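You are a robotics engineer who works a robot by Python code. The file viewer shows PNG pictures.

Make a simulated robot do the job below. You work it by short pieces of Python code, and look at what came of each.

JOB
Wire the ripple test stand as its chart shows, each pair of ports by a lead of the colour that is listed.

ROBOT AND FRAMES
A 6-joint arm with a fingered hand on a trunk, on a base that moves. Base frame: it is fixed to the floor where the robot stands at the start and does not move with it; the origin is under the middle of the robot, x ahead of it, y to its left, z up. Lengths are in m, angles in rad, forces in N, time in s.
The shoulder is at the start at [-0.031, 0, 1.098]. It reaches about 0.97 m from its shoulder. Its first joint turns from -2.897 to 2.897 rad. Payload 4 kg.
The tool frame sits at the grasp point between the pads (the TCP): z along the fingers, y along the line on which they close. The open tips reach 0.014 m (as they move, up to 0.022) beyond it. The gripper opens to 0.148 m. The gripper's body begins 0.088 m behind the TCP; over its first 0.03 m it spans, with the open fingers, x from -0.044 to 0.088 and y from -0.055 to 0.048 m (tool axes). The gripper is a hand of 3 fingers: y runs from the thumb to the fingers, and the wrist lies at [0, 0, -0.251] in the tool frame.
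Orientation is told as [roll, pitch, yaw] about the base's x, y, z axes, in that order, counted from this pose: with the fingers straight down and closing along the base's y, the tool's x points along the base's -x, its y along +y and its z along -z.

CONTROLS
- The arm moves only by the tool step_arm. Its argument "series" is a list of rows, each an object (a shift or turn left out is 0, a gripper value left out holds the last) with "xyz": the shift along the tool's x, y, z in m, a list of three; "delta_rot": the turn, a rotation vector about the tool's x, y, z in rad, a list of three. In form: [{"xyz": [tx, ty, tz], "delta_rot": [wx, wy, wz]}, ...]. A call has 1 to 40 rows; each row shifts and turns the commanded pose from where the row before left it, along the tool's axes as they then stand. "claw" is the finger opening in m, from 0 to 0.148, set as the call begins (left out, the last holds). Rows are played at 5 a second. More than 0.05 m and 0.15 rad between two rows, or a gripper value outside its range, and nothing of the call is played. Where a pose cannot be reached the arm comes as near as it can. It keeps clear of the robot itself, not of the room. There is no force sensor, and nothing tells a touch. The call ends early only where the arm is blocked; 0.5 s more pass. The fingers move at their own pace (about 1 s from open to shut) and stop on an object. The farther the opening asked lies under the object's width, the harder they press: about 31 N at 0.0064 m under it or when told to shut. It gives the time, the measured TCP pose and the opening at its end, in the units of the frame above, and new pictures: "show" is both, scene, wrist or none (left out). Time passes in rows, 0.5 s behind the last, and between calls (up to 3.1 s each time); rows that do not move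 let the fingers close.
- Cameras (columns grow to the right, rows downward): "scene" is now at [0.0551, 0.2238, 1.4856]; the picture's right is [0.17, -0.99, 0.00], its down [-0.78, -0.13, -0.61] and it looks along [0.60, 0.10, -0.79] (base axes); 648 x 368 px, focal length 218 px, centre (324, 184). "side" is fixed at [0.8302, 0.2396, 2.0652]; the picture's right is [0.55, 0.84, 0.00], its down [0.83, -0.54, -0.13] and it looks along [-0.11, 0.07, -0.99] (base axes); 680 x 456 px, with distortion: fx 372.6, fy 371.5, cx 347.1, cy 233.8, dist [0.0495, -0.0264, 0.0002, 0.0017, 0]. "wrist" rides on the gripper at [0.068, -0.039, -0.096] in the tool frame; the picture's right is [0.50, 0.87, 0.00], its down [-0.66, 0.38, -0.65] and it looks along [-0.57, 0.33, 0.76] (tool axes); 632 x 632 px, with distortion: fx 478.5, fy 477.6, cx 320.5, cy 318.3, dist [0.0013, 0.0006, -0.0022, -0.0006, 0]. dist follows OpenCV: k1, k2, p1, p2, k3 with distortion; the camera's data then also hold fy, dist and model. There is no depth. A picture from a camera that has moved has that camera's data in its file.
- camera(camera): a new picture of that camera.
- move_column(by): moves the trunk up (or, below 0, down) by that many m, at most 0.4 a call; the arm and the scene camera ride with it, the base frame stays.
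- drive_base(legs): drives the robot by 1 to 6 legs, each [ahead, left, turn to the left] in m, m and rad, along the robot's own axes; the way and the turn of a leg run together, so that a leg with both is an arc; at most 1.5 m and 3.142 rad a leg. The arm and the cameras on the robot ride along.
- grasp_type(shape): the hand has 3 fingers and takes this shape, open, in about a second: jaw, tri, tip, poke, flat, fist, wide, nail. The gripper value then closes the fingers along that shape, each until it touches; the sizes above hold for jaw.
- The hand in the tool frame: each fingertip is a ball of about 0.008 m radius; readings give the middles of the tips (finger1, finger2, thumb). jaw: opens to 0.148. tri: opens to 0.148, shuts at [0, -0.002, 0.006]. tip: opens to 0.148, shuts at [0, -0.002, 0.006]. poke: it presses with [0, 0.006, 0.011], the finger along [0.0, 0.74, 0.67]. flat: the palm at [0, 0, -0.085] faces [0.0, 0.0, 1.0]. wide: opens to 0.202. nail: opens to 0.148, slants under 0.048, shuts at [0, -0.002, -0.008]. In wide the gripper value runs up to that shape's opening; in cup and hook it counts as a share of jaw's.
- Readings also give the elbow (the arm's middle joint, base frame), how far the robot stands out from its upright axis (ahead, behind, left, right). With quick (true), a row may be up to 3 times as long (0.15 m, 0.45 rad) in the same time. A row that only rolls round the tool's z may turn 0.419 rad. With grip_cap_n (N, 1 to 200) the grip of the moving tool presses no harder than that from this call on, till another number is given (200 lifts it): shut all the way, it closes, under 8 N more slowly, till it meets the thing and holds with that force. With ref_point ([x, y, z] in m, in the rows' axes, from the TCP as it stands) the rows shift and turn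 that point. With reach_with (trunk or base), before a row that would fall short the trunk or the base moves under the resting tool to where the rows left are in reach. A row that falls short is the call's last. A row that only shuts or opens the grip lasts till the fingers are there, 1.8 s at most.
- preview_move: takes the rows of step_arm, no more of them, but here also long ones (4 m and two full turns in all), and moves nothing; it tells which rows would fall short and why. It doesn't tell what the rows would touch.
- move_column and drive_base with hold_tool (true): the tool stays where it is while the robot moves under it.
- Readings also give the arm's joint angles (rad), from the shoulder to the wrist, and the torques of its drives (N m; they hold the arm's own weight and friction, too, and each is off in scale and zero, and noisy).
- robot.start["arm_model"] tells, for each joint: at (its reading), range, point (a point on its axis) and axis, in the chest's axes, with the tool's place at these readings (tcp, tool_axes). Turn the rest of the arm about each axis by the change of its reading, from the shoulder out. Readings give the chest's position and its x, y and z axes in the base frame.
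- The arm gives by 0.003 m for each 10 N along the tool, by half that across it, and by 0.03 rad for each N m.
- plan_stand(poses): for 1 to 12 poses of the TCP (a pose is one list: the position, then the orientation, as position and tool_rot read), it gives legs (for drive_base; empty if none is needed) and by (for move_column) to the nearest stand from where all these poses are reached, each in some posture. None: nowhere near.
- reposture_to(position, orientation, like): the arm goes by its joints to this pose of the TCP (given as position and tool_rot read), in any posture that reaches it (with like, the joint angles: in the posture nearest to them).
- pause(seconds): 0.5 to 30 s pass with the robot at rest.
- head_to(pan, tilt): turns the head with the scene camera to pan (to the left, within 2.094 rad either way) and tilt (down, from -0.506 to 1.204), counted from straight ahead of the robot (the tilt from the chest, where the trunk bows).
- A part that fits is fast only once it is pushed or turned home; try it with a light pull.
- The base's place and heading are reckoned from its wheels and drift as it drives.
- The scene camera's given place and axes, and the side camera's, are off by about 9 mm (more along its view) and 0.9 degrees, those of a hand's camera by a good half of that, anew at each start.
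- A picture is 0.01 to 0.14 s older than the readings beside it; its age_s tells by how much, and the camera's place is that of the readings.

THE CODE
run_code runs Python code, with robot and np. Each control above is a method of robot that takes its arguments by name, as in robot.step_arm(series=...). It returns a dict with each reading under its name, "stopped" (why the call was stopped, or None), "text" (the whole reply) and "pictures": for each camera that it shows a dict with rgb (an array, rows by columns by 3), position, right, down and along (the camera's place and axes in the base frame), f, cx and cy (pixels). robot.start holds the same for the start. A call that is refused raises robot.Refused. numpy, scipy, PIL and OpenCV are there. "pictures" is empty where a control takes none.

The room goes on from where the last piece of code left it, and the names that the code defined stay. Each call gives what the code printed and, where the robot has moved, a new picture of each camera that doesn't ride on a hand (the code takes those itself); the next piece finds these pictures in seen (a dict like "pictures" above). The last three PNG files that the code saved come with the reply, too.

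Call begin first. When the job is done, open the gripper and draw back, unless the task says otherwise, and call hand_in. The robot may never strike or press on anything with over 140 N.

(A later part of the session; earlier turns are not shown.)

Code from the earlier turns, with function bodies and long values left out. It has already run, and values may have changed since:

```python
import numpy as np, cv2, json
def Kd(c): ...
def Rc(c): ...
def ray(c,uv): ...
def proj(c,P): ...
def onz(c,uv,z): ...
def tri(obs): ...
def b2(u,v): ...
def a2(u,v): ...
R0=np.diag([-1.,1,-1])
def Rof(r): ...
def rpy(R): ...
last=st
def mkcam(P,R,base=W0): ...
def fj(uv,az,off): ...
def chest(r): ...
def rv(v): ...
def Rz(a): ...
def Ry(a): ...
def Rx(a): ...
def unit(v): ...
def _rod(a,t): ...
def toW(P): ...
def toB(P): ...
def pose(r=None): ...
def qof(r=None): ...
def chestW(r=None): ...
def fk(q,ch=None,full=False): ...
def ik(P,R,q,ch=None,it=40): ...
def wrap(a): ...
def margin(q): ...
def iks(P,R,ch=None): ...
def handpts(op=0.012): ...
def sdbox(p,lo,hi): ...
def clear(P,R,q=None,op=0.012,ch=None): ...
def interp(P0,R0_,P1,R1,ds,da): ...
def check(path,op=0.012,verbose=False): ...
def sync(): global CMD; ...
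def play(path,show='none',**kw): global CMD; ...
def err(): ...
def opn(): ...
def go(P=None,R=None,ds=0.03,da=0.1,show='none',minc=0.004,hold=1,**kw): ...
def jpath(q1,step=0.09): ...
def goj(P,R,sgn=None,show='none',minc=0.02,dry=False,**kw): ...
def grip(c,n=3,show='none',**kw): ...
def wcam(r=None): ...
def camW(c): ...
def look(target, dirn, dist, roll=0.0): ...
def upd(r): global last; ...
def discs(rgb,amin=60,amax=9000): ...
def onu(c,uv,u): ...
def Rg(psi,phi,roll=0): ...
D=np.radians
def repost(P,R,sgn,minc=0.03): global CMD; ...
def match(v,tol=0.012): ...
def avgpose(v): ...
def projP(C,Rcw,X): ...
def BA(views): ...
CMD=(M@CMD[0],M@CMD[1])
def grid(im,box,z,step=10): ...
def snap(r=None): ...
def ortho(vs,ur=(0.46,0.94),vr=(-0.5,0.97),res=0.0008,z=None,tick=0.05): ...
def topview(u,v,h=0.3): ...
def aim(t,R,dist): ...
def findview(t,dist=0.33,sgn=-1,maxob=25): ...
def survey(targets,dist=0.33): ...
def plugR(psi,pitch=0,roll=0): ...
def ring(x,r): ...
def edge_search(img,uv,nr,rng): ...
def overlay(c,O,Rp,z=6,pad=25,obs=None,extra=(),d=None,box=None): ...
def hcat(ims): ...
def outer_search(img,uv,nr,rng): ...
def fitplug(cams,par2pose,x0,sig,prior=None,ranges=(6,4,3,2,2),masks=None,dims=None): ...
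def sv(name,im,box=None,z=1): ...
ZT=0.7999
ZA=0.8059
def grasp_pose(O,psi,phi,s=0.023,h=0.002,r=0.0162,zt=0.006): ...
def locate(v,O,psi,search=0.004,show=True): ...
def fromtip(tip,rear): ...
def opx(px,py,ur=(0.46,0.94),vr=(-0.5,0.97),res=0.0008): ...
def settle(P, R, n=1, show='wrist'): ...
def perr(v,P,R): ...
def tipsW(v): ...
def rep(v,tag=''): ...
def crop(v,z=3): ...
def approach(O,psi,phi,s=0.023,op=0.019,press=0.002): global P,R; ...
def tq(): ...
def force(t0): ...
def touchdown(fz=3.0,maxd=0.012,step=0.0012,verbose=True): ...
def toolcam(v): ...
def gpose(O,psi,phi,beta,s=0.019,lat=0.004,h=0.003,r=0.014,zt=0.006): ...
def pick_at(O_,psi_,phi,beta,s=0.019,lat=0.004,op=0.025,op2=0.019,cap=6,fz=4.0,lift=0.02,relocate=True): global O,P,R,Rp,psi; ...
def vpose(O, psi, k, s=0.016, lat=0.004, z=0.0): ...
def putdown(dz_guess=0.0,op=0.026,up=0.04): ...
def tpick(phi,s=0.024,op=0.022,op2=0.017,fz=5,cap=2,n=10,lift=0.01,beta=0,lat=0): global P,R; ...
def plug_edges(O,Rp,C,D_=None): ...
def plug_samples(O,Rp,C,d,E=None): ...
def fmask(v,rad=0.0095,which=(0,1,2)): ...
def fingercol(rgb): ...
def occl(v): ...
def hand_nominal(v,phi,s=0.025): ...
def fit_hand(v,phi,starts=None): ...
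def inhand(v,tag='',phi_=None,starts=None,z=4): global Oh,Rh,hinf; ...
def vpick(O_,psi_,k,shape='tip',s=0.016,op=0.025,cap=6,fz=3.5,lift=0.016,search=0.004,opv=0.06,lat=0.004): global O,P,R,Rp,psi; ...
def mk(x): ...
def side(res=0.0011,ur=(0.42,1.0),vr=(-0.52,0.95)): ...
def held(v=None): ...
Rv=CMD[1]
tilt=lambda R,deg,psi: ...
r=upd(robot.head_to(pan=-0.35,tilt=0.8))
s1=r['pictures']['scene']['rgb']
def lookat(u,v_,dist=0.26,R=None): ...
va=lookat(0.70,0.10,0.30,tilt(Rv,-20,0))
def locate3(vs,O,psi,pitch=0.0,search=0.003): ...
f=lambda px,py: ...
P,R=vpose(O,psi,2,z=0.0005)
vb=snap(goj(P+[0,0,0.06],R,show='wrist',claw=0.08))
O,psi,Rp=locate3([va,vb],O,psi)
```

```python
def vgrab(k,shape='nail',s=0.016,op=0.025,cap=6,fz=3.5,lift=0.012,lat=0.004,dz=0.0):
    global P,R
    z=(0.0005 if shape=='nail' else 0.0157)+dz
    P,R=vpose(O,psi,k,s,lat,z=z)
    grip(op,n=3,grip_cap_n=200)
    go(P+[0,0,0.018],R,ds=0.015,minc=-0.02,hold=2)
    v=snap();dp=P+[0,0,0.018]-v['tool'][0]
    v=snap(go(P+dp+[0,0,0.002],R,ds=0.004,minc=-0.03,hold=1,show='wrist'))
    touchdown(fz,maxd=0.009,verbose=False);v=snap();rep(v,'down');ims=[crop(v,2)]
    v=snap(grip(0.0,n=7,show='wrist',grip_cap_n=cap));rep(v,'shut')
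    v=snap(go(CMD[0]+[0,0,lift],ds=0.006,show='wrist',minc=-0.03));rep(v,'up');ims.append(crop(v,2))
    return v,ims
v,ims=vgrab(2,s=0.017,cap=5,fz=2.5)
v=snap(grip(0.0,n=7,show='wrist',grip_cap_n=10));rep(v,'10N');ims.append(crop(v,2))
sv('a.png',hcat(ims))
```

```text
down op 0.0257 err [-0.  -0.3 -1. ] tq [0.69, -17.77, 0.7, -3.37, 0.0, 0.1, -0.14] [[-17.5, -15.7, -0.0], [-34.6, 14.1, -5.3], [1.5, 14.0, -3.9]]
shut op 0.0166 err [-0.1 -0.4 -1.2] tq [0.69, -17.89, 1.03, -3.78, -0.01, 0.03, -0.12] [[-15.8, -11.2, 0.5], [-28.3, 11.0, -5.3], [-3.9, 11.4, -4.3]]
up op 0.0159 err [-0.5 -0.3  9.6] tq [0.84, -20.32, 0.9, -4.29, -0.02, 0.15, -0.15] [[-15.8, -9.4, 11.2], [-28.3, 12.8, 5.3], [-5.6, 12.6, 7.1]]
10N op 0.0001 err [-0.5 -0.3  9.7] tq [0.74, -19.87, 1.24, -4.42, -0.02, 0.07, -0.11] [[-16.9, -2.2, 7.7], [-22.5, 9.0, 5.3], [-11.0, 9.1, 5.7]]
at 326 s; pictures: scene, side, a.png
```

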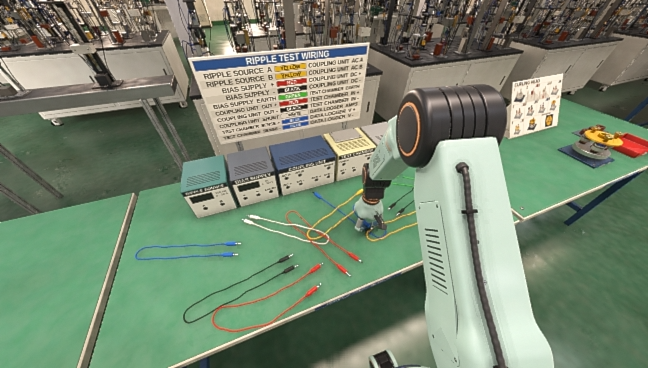

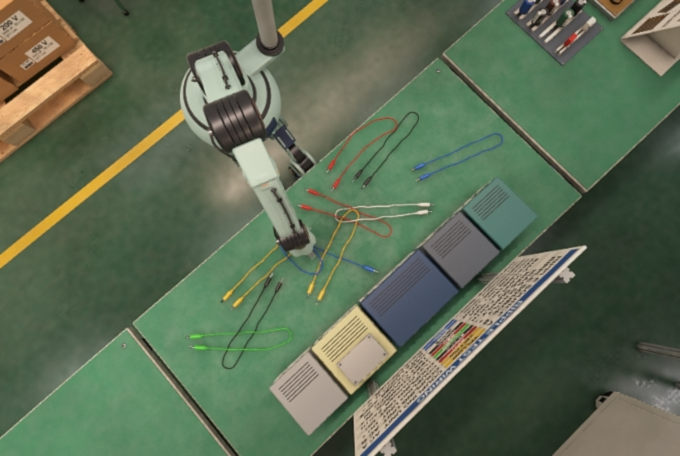

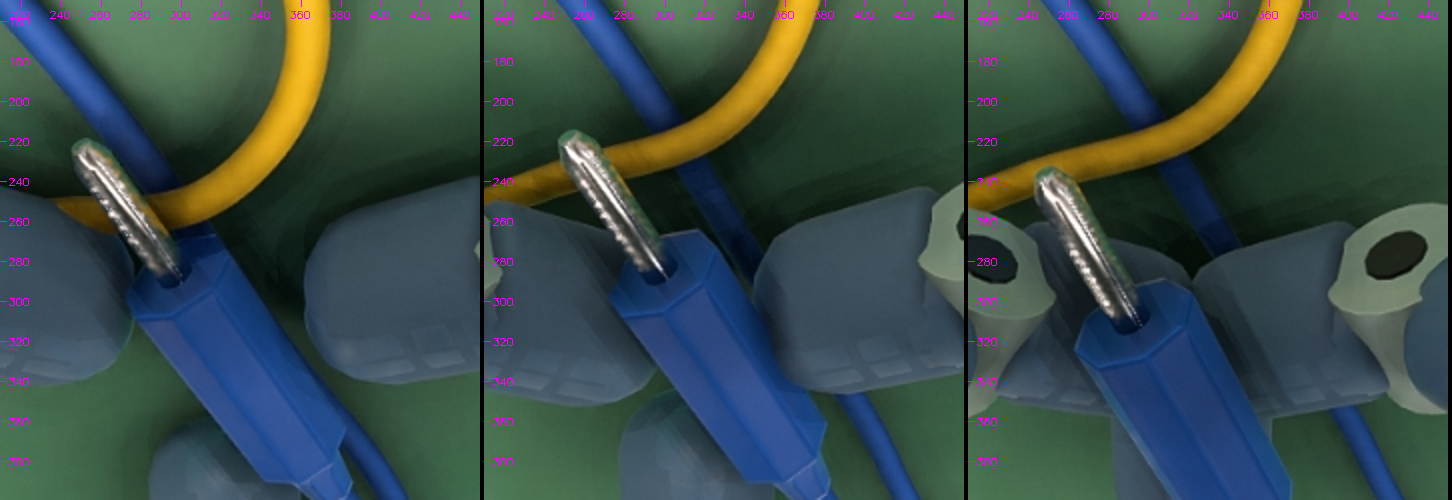

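```python
go(CMD[0]+[0,0,0.005],minc=-0.03)
go(CMD[0]+[-0.005,0.055,0],ds=0.01,minc=-0.03)
go(CMD[0]+[0,0,-0.011],ds=0.004,minc=-0.03)
touchdown(1.5,verbose=False)
for c_ in (0.008,0.014,0.02,0.028): grip(c_,n=2,grip_cap_n=200)
go(CMD[0]+[0,0,0.06],ds=0.015,minc=-0.03)
v=snap(grip(0.09,show='wrist'))
def orth(v,c,half=0.1,res=0.0004):
    global f
    ur=(c[0]-half,c[0]+half);vr=(c[1]-half,c[1]+half)
    f=lambda px,py:opx(px,py,ur,vr,res)
    return ortho(v if isinstance(v,list) else [v],ur=ur,vr=vr,res=res,z=ZA,tick=0.02)
sv('a.png',hcat([orth(v,(0.66,0.13),0.1,0.0003),v['rgb']]))
```

```text
at 339 s; pictures: scene, side, a.png
```

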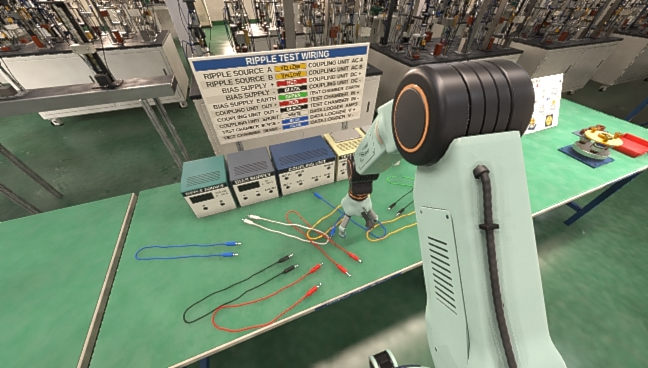

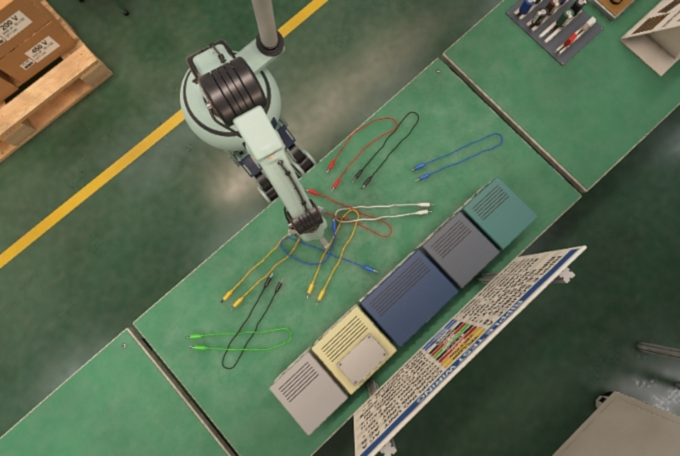

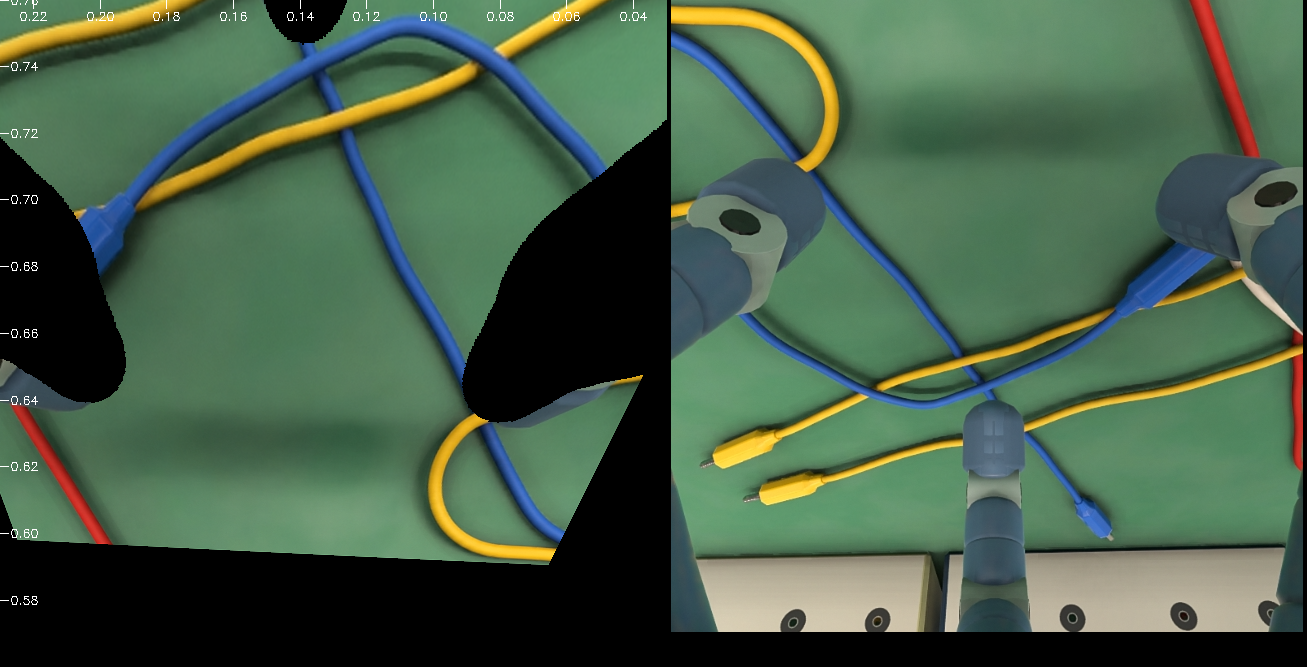

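```python
va=v
go(CMD[0]+[0,0,0.04])
vb=lookat(0.675,0.215,0.20,tilt(Rz(D(-30))@R0,-25,0))
sv('a.png',hcat([orth(vb,(0.675,0.215),0.08,0.00025),vb['rgb']]))
```

```text
at 341 s; pictures: scene, side, a.png
```

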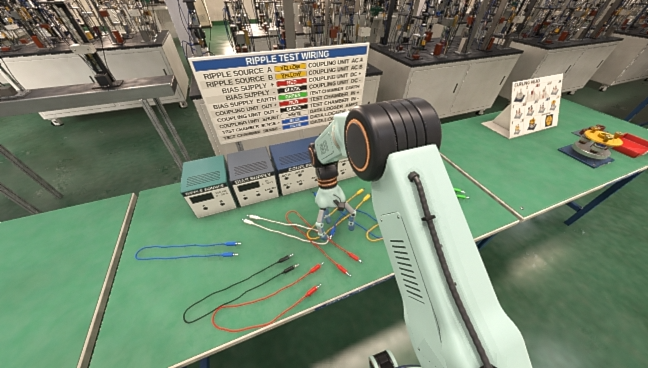

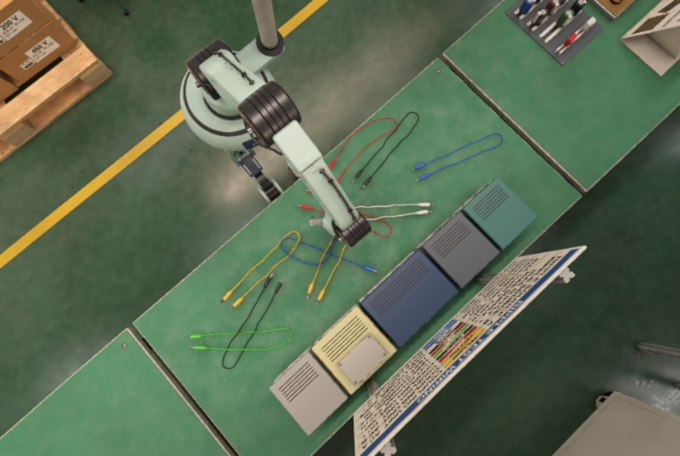

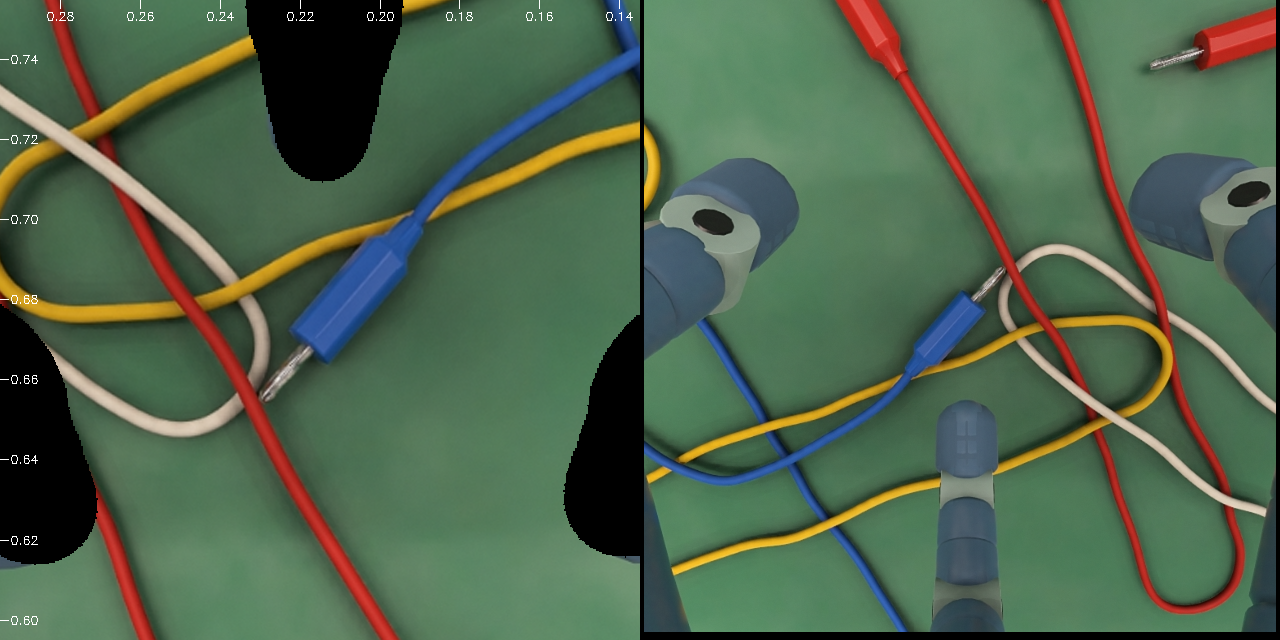

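```python
O,psi=fromtip(f(262,400),f(420,215))
O,psi,Rp=locate3([vb,va],O,psi)
for k in (0,2,-2):
    P,R=vpose(O,psi,k,z=0.0005);print(k,goj(P+[0,0,0.05],R,dry=True))
P,R=vpose(O,psi,-2,z=0.0005)
vc=snap(goj(P+[0,0,0.045],R,show='wrist',claw=0.07))
O,psi,Rp=locate3([vb,vc],O,psi)
v,ims=vgrab(-2,s=0.015,cap=4,fz=2.5,lift=0.014)
sv('a.png',hcat([overlay(vc,O,Rp,z=2.5,pad=40)]+ims))
```

```text
plug [0.6695 0.2177 0.8035] dz -2.4 psi,pitch,roll [137.8   7.6  15.2] n 68 cost 28
0 {'ok': True, 'margin': 0.727, 'dq': 0.09, 'q': array([0.05, 0.54, 1.84, 0.01, 0.61, 2.23]), 'sing': 0.61, 'table': 0.032, 'box': 0.132, 'chart': 0.2903}
2 {'ok': True, 'margin': 0.726, 'dq': 0.084, 'q': array([0.05, 0.54, 1.84, 0.01, 0.61, 0.14]), 'sing': 0.61, 'table': 0.0341, 'box': 0.1616, 'chart': 0.2933}
-2 {'ok': True, 'margin': 0.726, 'dq': 0.08, 'q': array([ 0.05,  0.54,  1.84,  0.01,  0.61, -1.96]), 'sing': 0.61, 'table': 0.0332, 'box': 0.1629, 'chart': 0.2951}
plug [0.668  0.2184 0.8056] dz -0.3 psi,pitch,roll [138.9   1.7  13.2] n 106 cost 51
down op 0.0254 err [-0.9 -0.4  2.3] tq [0.73, -17.93, 0.82, -3.3, -0.08, 0.14, -0.15] [[3.2, 16.6, 1.8], [-15.4, -13.4, 8.8], [-32.3, 15.2, 0.4]]
shut op 0.0005 err [-1.8 -1.2  2.9] tq [-0.88, -17.21, 1.14, -3.38, 0.07, 0.05, -0.16] [[-7.1, 10.2, 0.8], [-14.9, -11.5, 9.2], [-20.5, 10.1, 0.5]]
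up op 0.0 err [-1.9 -0.6 14.5] tq [0.13, -19.9, 1.1, -5.18, -0.02, 0.11, -0.12] [[-7.0, 12.5, 12.1], [-13.2, -9.4, 19.1], [-19.5, 11.3, 12.1]]
at 352 s; pictures: scene, side, a.png
```

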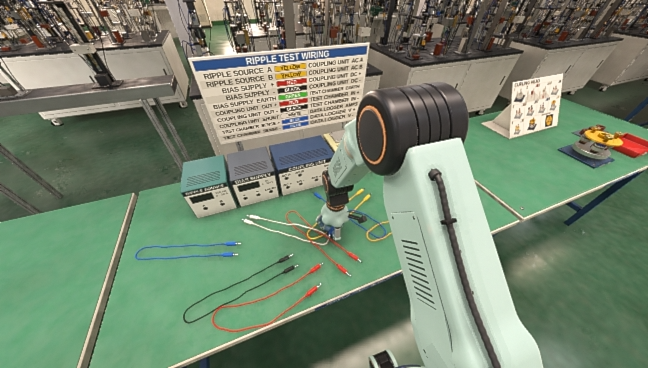

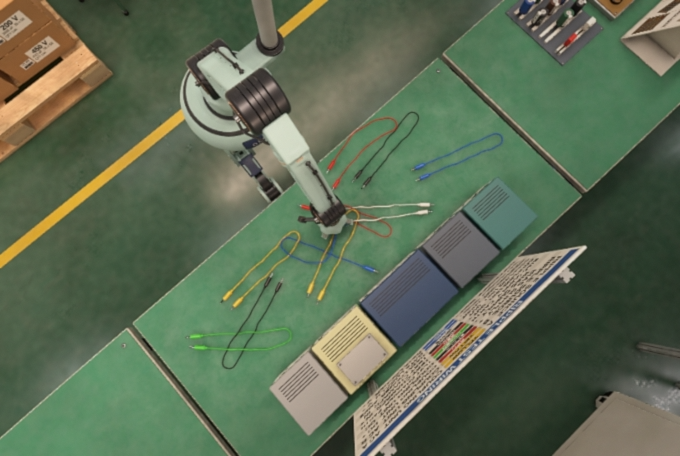

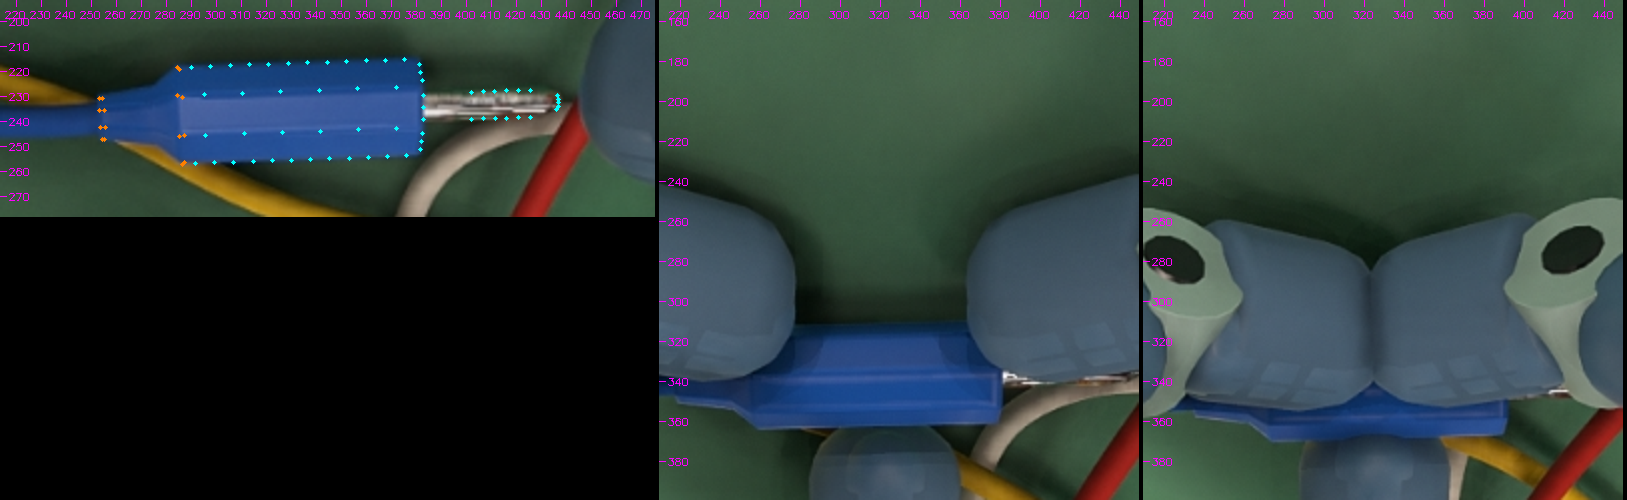

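```python
def putdown(op=0.028,up=0.045,maxd=0.02):
    touchdown(1.8,maxd=maxd,step=0.0015,verbose=False)
    grip(op,n=3,grip_cap_n=200)
    go(CMD[0]+[0,0,0.012],ds=0.006,minc=-0.03,hold=0)
    return snap(go(CMD[0]+[0,0,up-0.012],minc=-0.03,show='wrist'))
d=np.array([-0.028,-0.042,0])
go(CMD[0]+d,ds=0.008,minc=-0.03);go(CMD[0]+[0,0,-0.009],ds=0.004,minc=-0.03)
putdown(up=0.05);v=snap(grip(0.07,show='wrist'))
O,psi,Rp=locate(v,O+d,psi,search=0.005)
sv('a.png',hcat([overlay(v,O,Rp,z=3,pad=40),v['rgb']]))
```

```text
plug [0.6384 0.1797 0.8061] psi 149.3 roll -13.0 n 63 cost 12
at 361 s; pictures: scene, side, a.png
```

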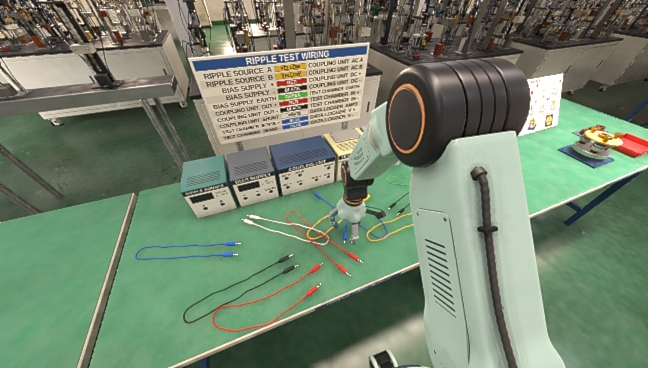

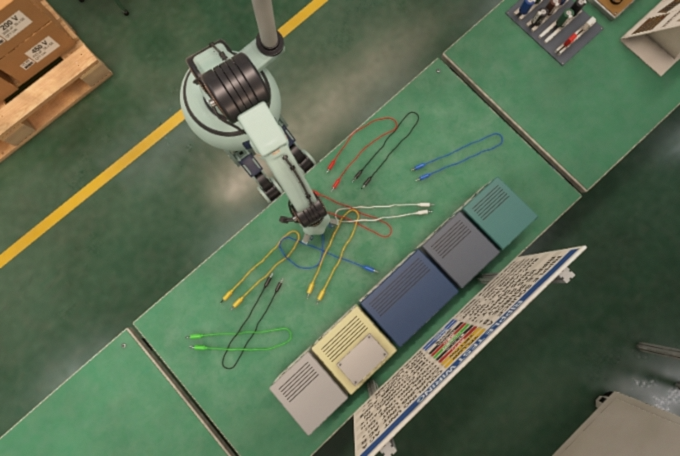

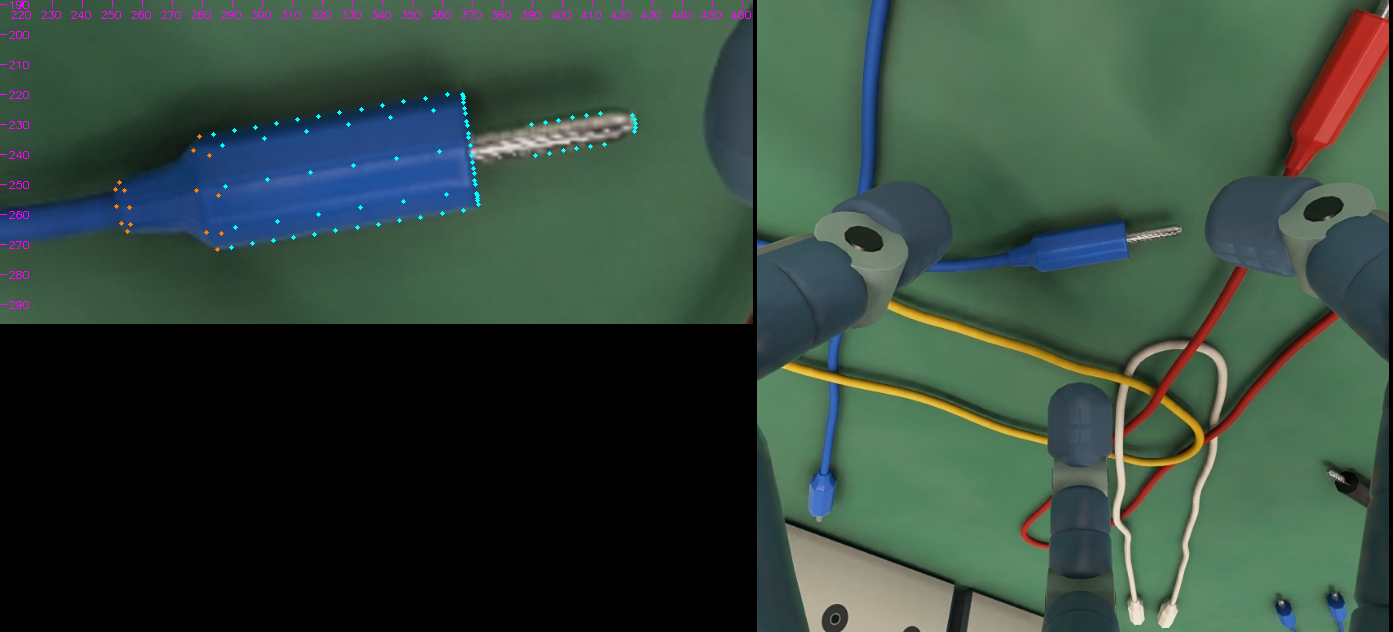

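```python
v,ims=vgrab(-2,s=0.016,cap=5,fz=3.5,lift=0.02)
T0=np.array(last['fingertips']);K=-2
def Rplug(psi,up,k=None): return Rz(psi)@Ry(-up)@Rz((K if k is None else k)*np.pi/3)@R0
def slip():
    T=np.array(last['fingertips']);return float(np.abs(T-T0).max())
def carry(wps,ds=0.02,da=0.09,lim=0.003,z=1.3):
    ims=[]
    for p,ps,up in wps:
        v=snap(go(p,Rplug(D(ps),D(up)),ds=ds,da=da,show='wrist',minc=-0.005));ims.append(grid(v['rgb'],(170,230,470,430),z,50))
        print(np.round(p,2),'slip',round(slip()*1e3,1),'op',last['opening'],'q',qof().round(2))
        if slip()>lim: print('ABORT');break
    return ims
ims=carry([([0.66,0.13,0.90],90,0),([0.63,0.08,0.98],10,15),([0.60,0.03,1.08],-70,50),([0.58,0.02,1.16],-80,70)])
sv('a.png',hcat(ims))
```

```text
down op 0.0251 err [ 0.8  0.  -0.7] tq [0.43, -16.15, 0.83, -3.41, 0.01, -0.1, -0.19] [[0.4, 12.8, 4.4], [-17.0, -17.7, -1.5], [-35.2, 13.2, 4.4]]
shut op 0.0176 err [ 1.8 -0.2 -1.8] tq [0.26, -17.32, 0.85, -3.24, -0.1, 0.2, -0.12] [[-5.6, 9.1, 4.8], [-17.3, -13.6, -0.3], [-30.8, 9.6, 4.5]]
up op 0.0153 err [ 1.1  0.4 16.5] tq [0.47, -18.54, 1.05, -4.49, -0.03, 0.07, -0.07] [[-5.6, 5.6, 22.1], [-16.9, -17.2, 15.4], [-29.9, 5.3, 22.2]]
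[0.66 0.13 0.9 ] slip 0.7 op 0.0151 q [ 0.22  0.44  1.85  0.06  0.71 -1.32]
[0.63 0.08 0.98] slip 0.7 op 0.0151 q [ 0.42  0.17  2.05  0.39  0.59 -0.37]
[0.6  0.03 1.08] slip 1.1 op 0.0144 q [ 0.07 -0.02  2.24 -1.26  0.82  2.62]
[0.58 0.02 1.16] slip 1.1 op 0.0156 q [-0.06 -0.02  2.23 -1.42  1.24  2.84]
at 381 s; pictures: scene, side, a.png
```

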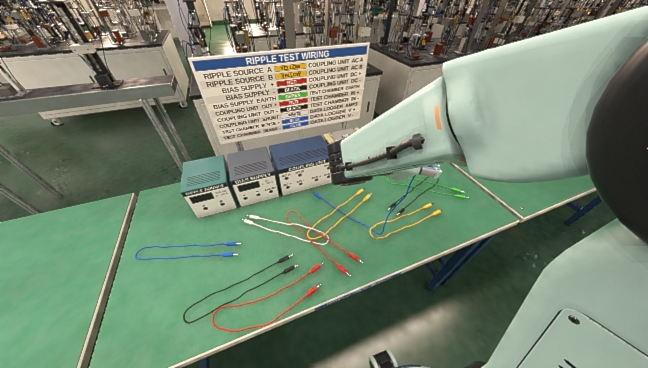

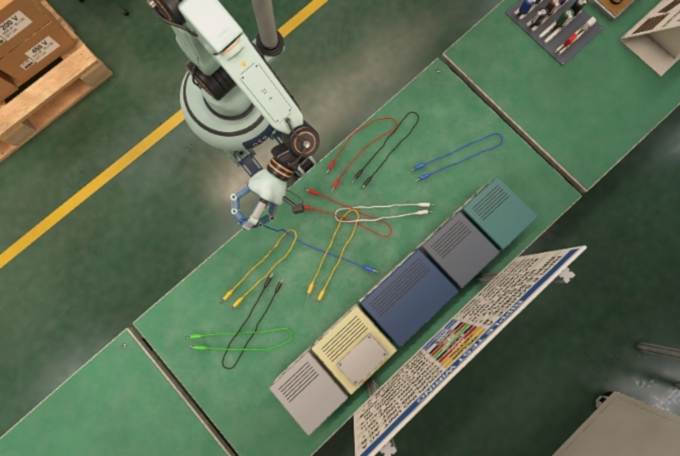

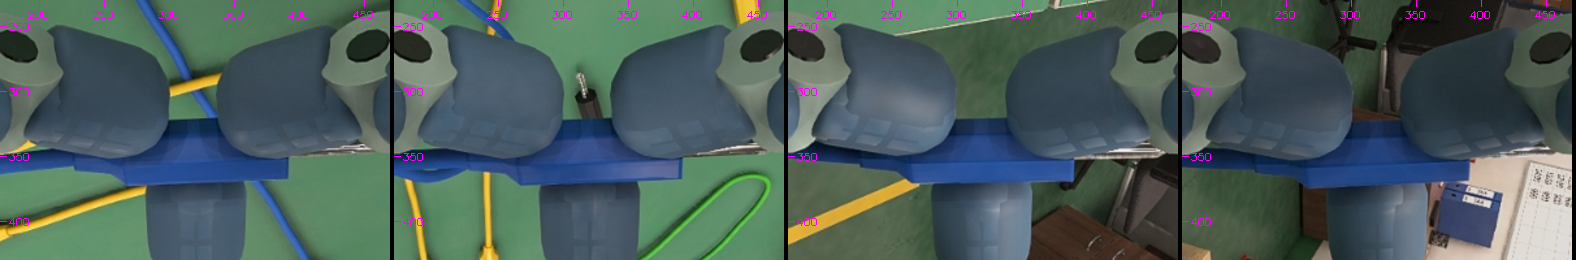

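```python
def plan(wps):
    path=[];cur=CMD
    for p,ps,up in wps:
        nx=(np.array(p,float),Rplug(D(ps),D(up)));path+=interp(*cur,*nx,0.02,0.09);cur=nx
        print(p,check(path))
wps=[([0.58,0.0,1.24],-55,70),([0.58,0.0,1.32],-50,70),([0.59,0.01,1.40],-50,70)]
plan(wps)
ims=carry(wps,ds=0.012)
sv('a.png',hcat(ims));sv('b.png',side(0.0013))
```

```text
[0.58, 0.0, 1.24] {'ok': True, 'margin': 0.217, 'dq': 0.145, 'q': array([ 0.18, -0.39,  2.35, -1.63,  0.7 ,  2.53]), 'sing': 0.7, 'table': 0.3453, 'box': 0.361, 'chart': 0.4505}
[0.58, 0.0, 1.32] {'ok': True, 'margin': 0.217, 'dq': 0.145, 'q': array([ 0.27, -0.49,  2.19, -1.31,  0.56,  2.06]), 'sing': 0.56, 'table': 0.3453, 'box': 0.361, 'chart': 0.4505}
[0.59, 0.01, 1.4] {'ok': True, 'margin': 0.217, 'dq': 0.145, 'q': array([ 0.22, -0.49,  1.96, -1.04,  0.69,  1.73]), 'sing': 0.56, 'table': 0.3453, 'box': 0.361, 'chart': 0.4505}
[0.58 0.   1.24] slip 1.5 op 0.0151 q [ 0.17 -0.38  2.34 -1.63  0.71  2.52]
[0.58 0.   1.32] slip 1.2 op 0.0153 q [ 0.26 -0.49  2.19 -1.31  0.56  2.06]
[0.59 0.01 1.4 ] slip 1.2 op 0.0154 q [ 0.21 -0.48  1.95 -1.05  0.7   1.74]
at 387 s; pictures: scene, side, a.png, b.png
```

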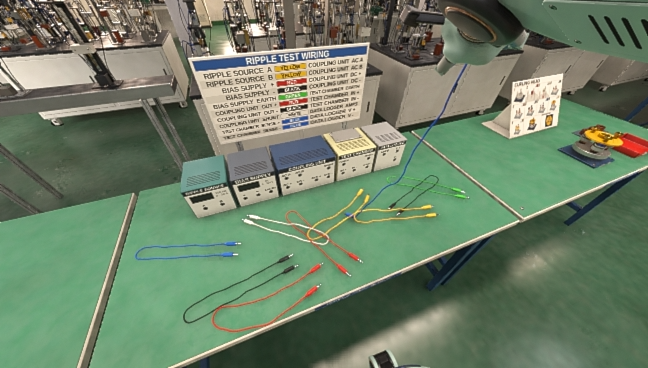

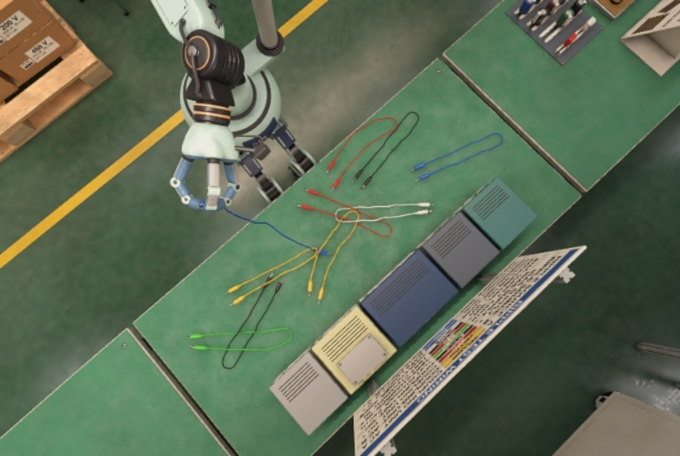

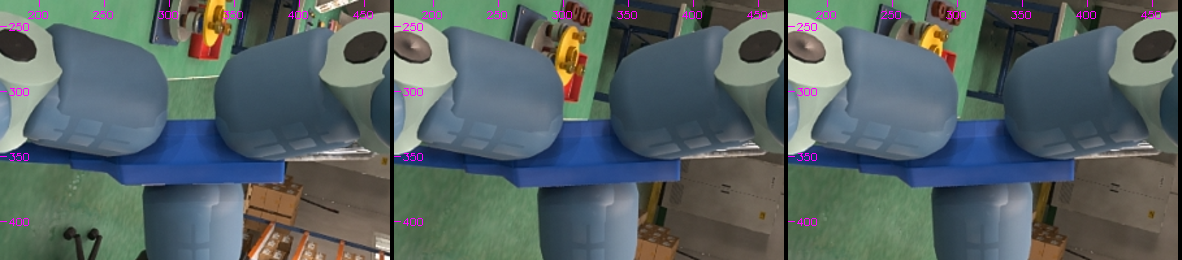

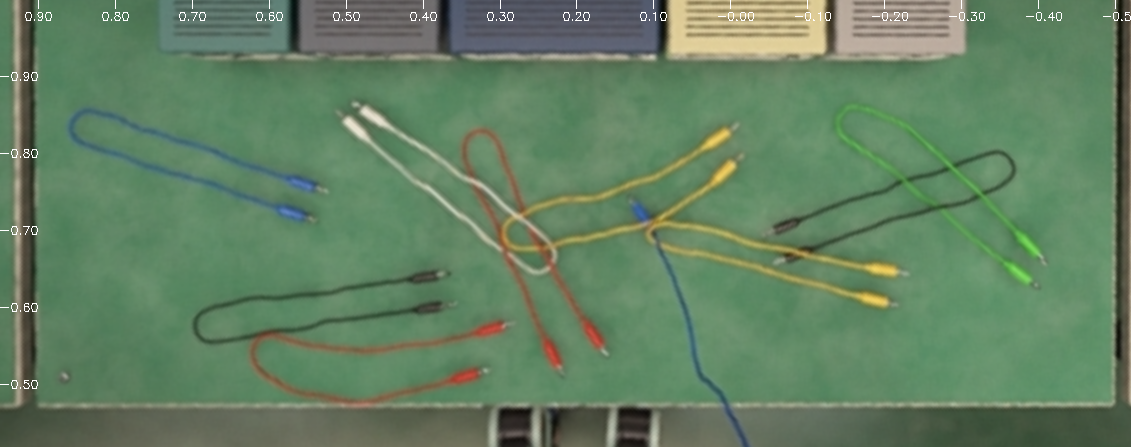

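```python
wps=[([0.63,0.05,1.45],-45,70),([0.66,0.08,1.52],-40,70)]
plan(wps)
ims=carry(wps[:1],ds=0.008);s1=robot.camera(camera='scene')['pictures']['scene']['rgb']
ims+=carry(wps[1:],ds=0.008);s2=robot.camera(camera='scene')['pictures']['scene']['rgb']
sv('a.png',hcat([s1[130:270,260:480],s2[130:270,260:480]]),z=4)
```

```text
[0.63, 0.05, 1.45] {'ok': True, 'margin': 0.659, 'dq': 0.053, 'q': array([ 0.08, -0.42,  1.75, -0.97,  0.8 ,  1.61]), 'sing': 0.72, 'table': 0.5818, 'box': 0.5393, 'chart': 0.4621}
[0.66, 0.08, 1.52] {'ok': True, 'margin': 0.659, 'dq': 0.064, 'q': array([ 0.01, -0.32,  1.46, -0.84,  0.91,  1.39]), 'sing': 0.72, 'table': 0.5818, 'box': 0.5393, 'chart': 0.4389}
[0.63 0.05 1.45] slip 1.3 op 0.0153 q [ 0.08 -0.41  1.75 -0.98  0.81  1.62]
[0.66 0.08 1.52] slip 1.8 op 0.0146 q [ 0.   -0.32  1.45 -0.85  0.92  1.4 ]
at 393 s; pictures: scene, side, a.png
```

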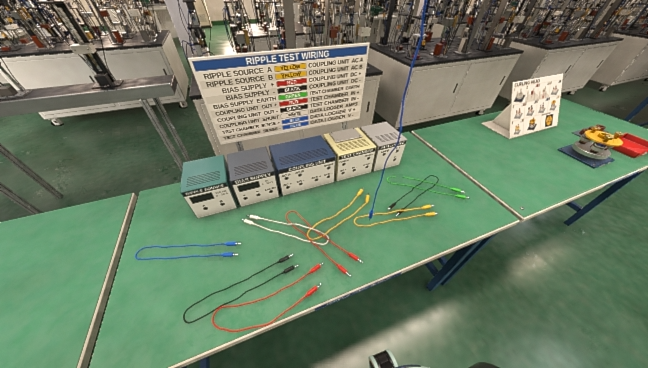

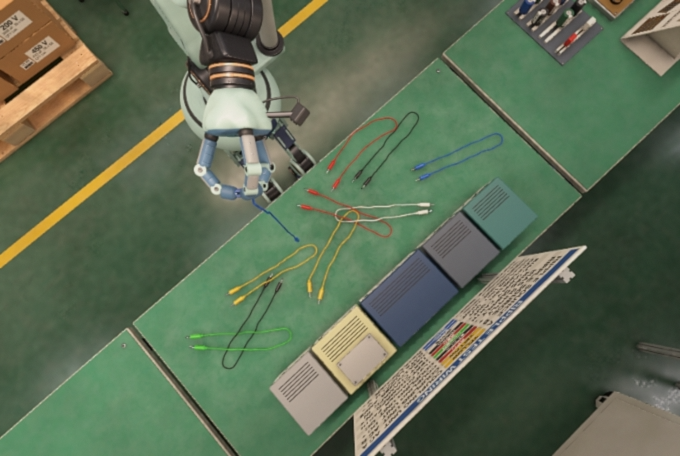

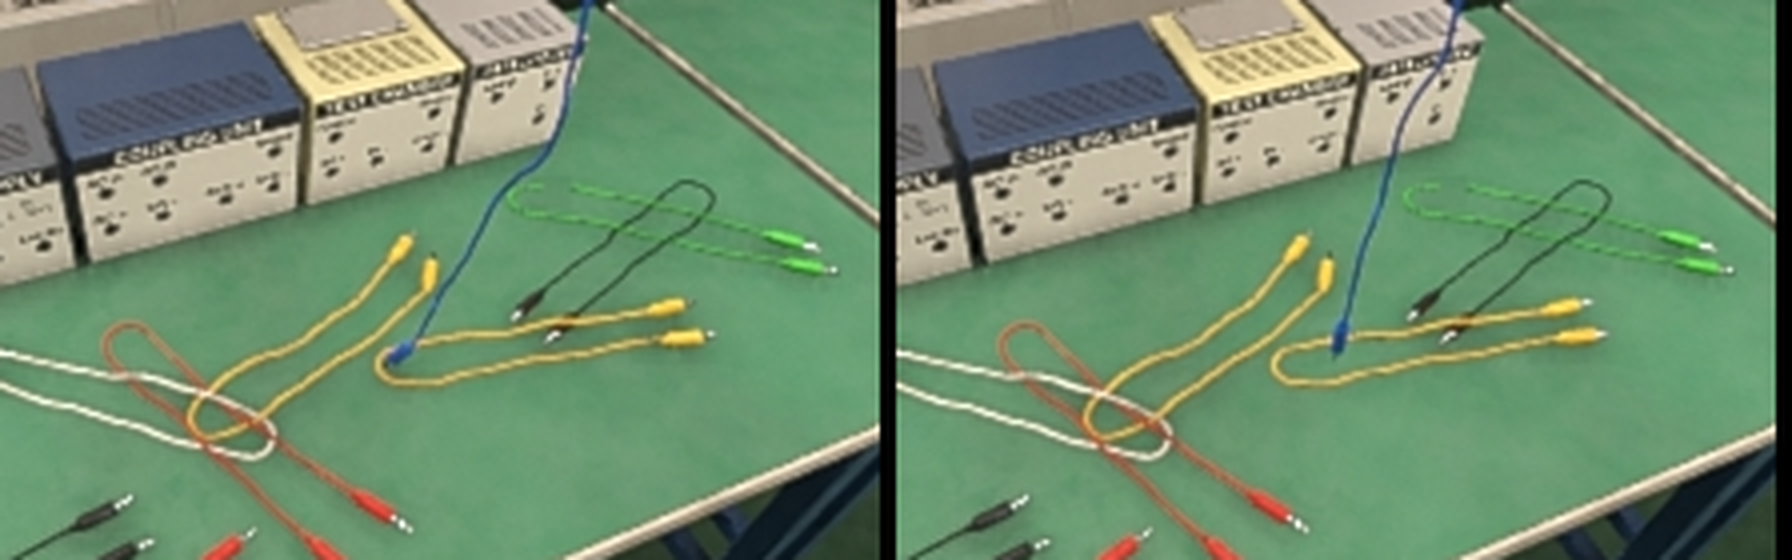

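```python
wps=[([0.60,-0.15,1.52],-55,72),([0.565,-0.40,1.50],-62,80)]
plan(wps)
ims=carry(wps,ds=0.012)
play([CMD]*12)
r=upd(robot.head_to(pan=-0.6,tilt=0.7))
sv('a.png',hcat(ims));sv('b.png',side(0.0013))
```

```text
[0.6, -0.15, 1.52] {'ok': True, 'margin': 1.095, 'dq': 0.079, 'q': array([ 0.75, -0.18,  1.38, -0.28,  0.62,  0.92]), 'sing': 0.62, 'table': 0.6506, 'box': 0.605, 'chart': 0.4439}
[0.565, -0.4, 1.5] {'ok': True, 'margin': 0.976, 'dq': 0.079, 'q': array([1.12, 0.28, 1.01, 0.19, 0.39, 0.48]), 'sing': 0.39, 'table': 0.5899, 'box': 0.605, 'chart': 0.4439}
[ 0.6  -0.15  1.52] slip 1.8 op 0.0155 q [ 0.74 -0.18  1.37 -0.29  0.62  0.92]
[ 0.56 -0.4   1.5 ] slip 1.8 op 0.0154 q [1.12 0.28 1.   0.18 0.39 0.49]
at 406 s; pictures: scene, side, a.png, b.png
```

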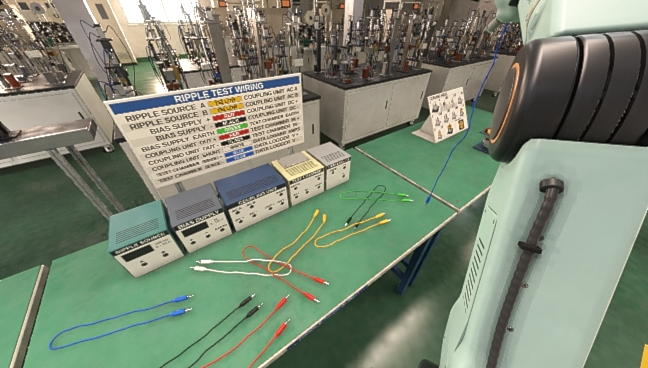

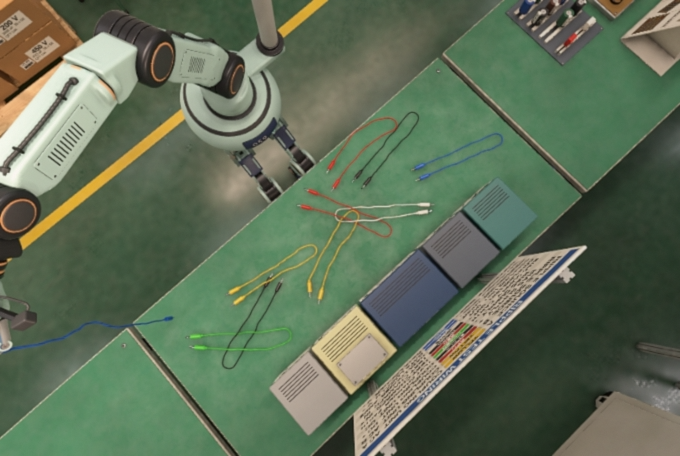

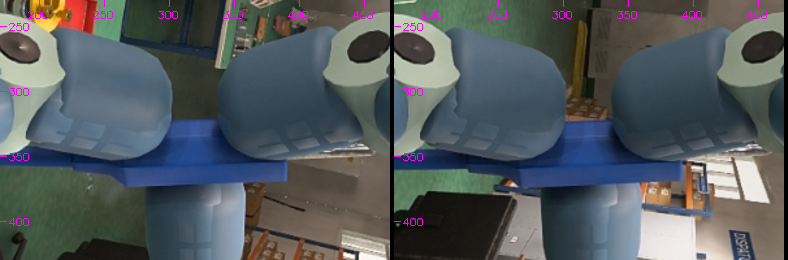

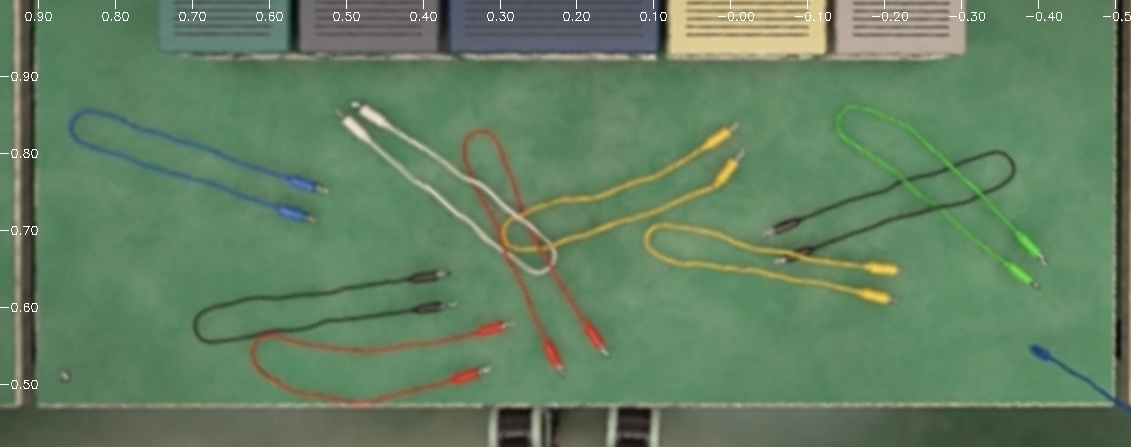

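```python
wps=[([0.57,-0.44,1.485],-55,76),([0.575,-0.34,1.38],-30,60),([0.575,-0.22,1.25],0,42),([0.57,-0.10,1.10],40,22),([0.57,0.02,0.95],65,8),([0.585,0.09,0.86],60,0)]
plan(wps)
ims=carry(wps[:4],ds=0.015)
sv('b.png',side(0.0013))
```

```text
[0.57, -0.44, 1.485] {'ok': True, 'margin': 0.694, 'dq': 0.162, 'q': array([1.2 , 0.46, 0.73, 0.51, 0.6 , 0.17]), 'sing': 0.44, 'table': 0.5568, 'box': 0.6261, 'chart': 0.5092}
[0.575, -0.34, 1.38] {'ok': True, 'margin': 0.694, 'dq': 0.162, 'q': array([ 1.27,  0.32,  1.1 ,  0.95,  0.95, -0.45]), 'sing': 0.44, 'table': 0.5568, 'box': 0.5358, 'chart': 0.5092}
[0.575, -0.22, 1.25] {'ok': True, 'margin': 0.694, 'dq': 0.162, 'q': array([ 1.2 ,  0.28,  1.34,  0.87,  1.26, -0.86]), 'sing': 0.44, 'table': 0.4295, 'box': 0.442, 'chart': 0.5092}
[0.57, -0.1, 1.1] {'ok': True, 'margin': 0.694, 'dq': 0.162, 'q': array([ 0.95,  0.29,  1.59,  0.54,  1.26, -1.33]), 'sing': 0.44, 'table': 0.282, 'box': 0.3617, 'chart': 0.5092}
[0.57, 0.02, 0.95] {'ok': True, 'margin': 0.585, 'dq': 0.162, 'q': array([ 0.6 ,  0.29,  1.98,  0.32,  0.8 , -1.45]), 'sing': 0.44, 'table': 0.1345, 'box': 0.3073, 'chart': 0.4916}
[0.585, 0.09, 0.86] {'ok': True, 'margin': 0.478, 'dq': 0.162, 'q': array([ 0.34,  0.41,  2.09,  0.11,  0.5 , -0.97]), 'sing': 0.44, 'table': 0.0461, 'box': 0.288, 'chart': 0.4618}
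[ 0.57 -0.44  1.48] slip 1.8 op 0.0151 q [1.2  0.48 0.7  0.49 0.61 0.19]
[ 0.57 -0.34  1.38] slip 1.9 op 0.0158 q [ 1.26  0.31  1.1   0.95  0.94 -0.44]
[ 0.57 -0.22  1.25] slip 1.9 op 0.0153 q [ 1.2   0.28  1.34  0.87  1.26 -0.85]
[ 0.57 -0.1   1.1 ] slip 1.9 op 0.0148 q [ 0.95  0.29  1.58  0.53  1.26 -1.33]
at 419 s; pictures: scene, side, b.png
```

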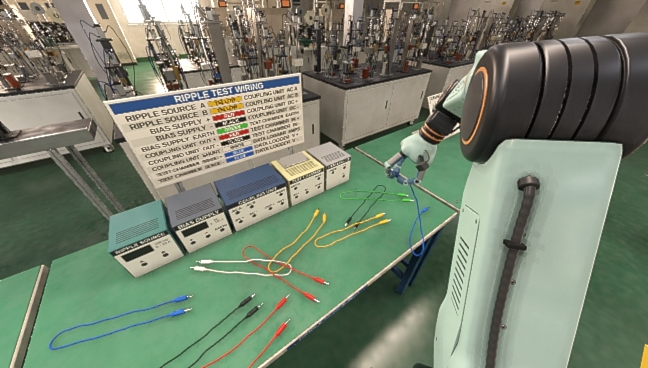

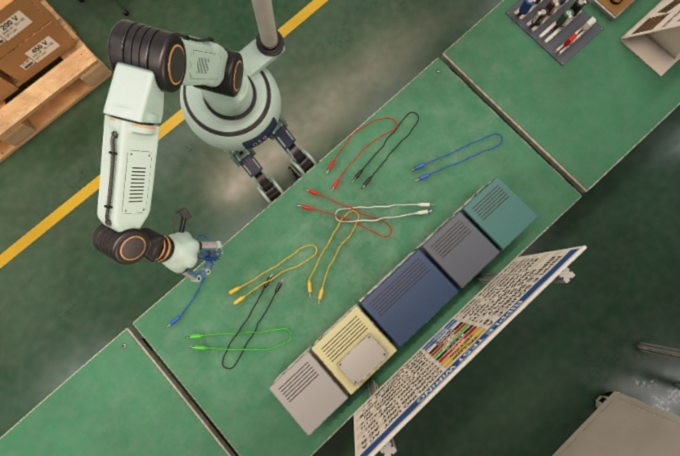

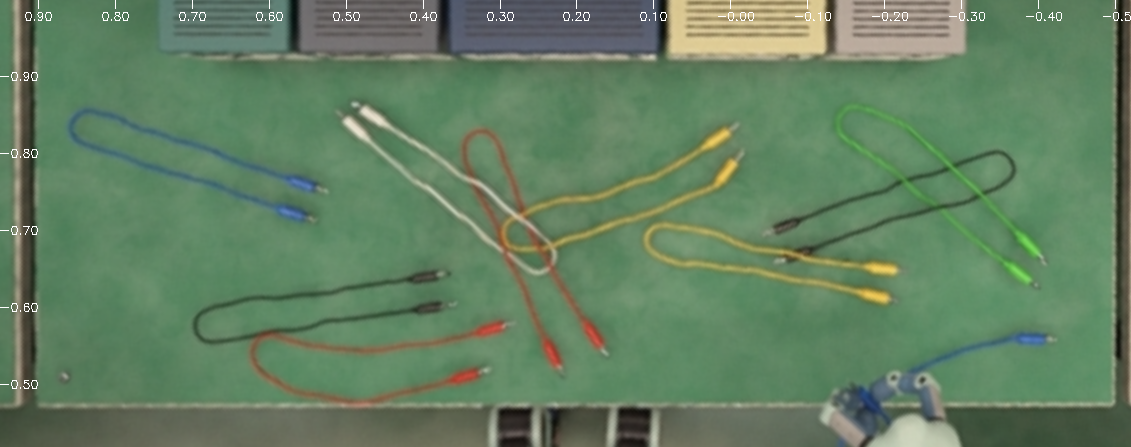

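```python
ims=carry([([0.62,0.03,1.02],70,12),([0.60,0.11,0.92],75,3)],ds=0.015)
sv('b.png',side(0.001,vr=(-0.52,0.4),ur=(0.4,0.9)))
```

```text
[0.62 0.03 1.02] slip 1.9 op 0.0148 q [ 0.57  0.28  1.74  0.33  1.05 -1.46]
[0.6  0.11 0.92] slip 1.9 op 0.0148 q [ 0.32  0.3   2.03  0.16  0.67 -1.24]
at 424 s; pictures: scene, side, b.png
```

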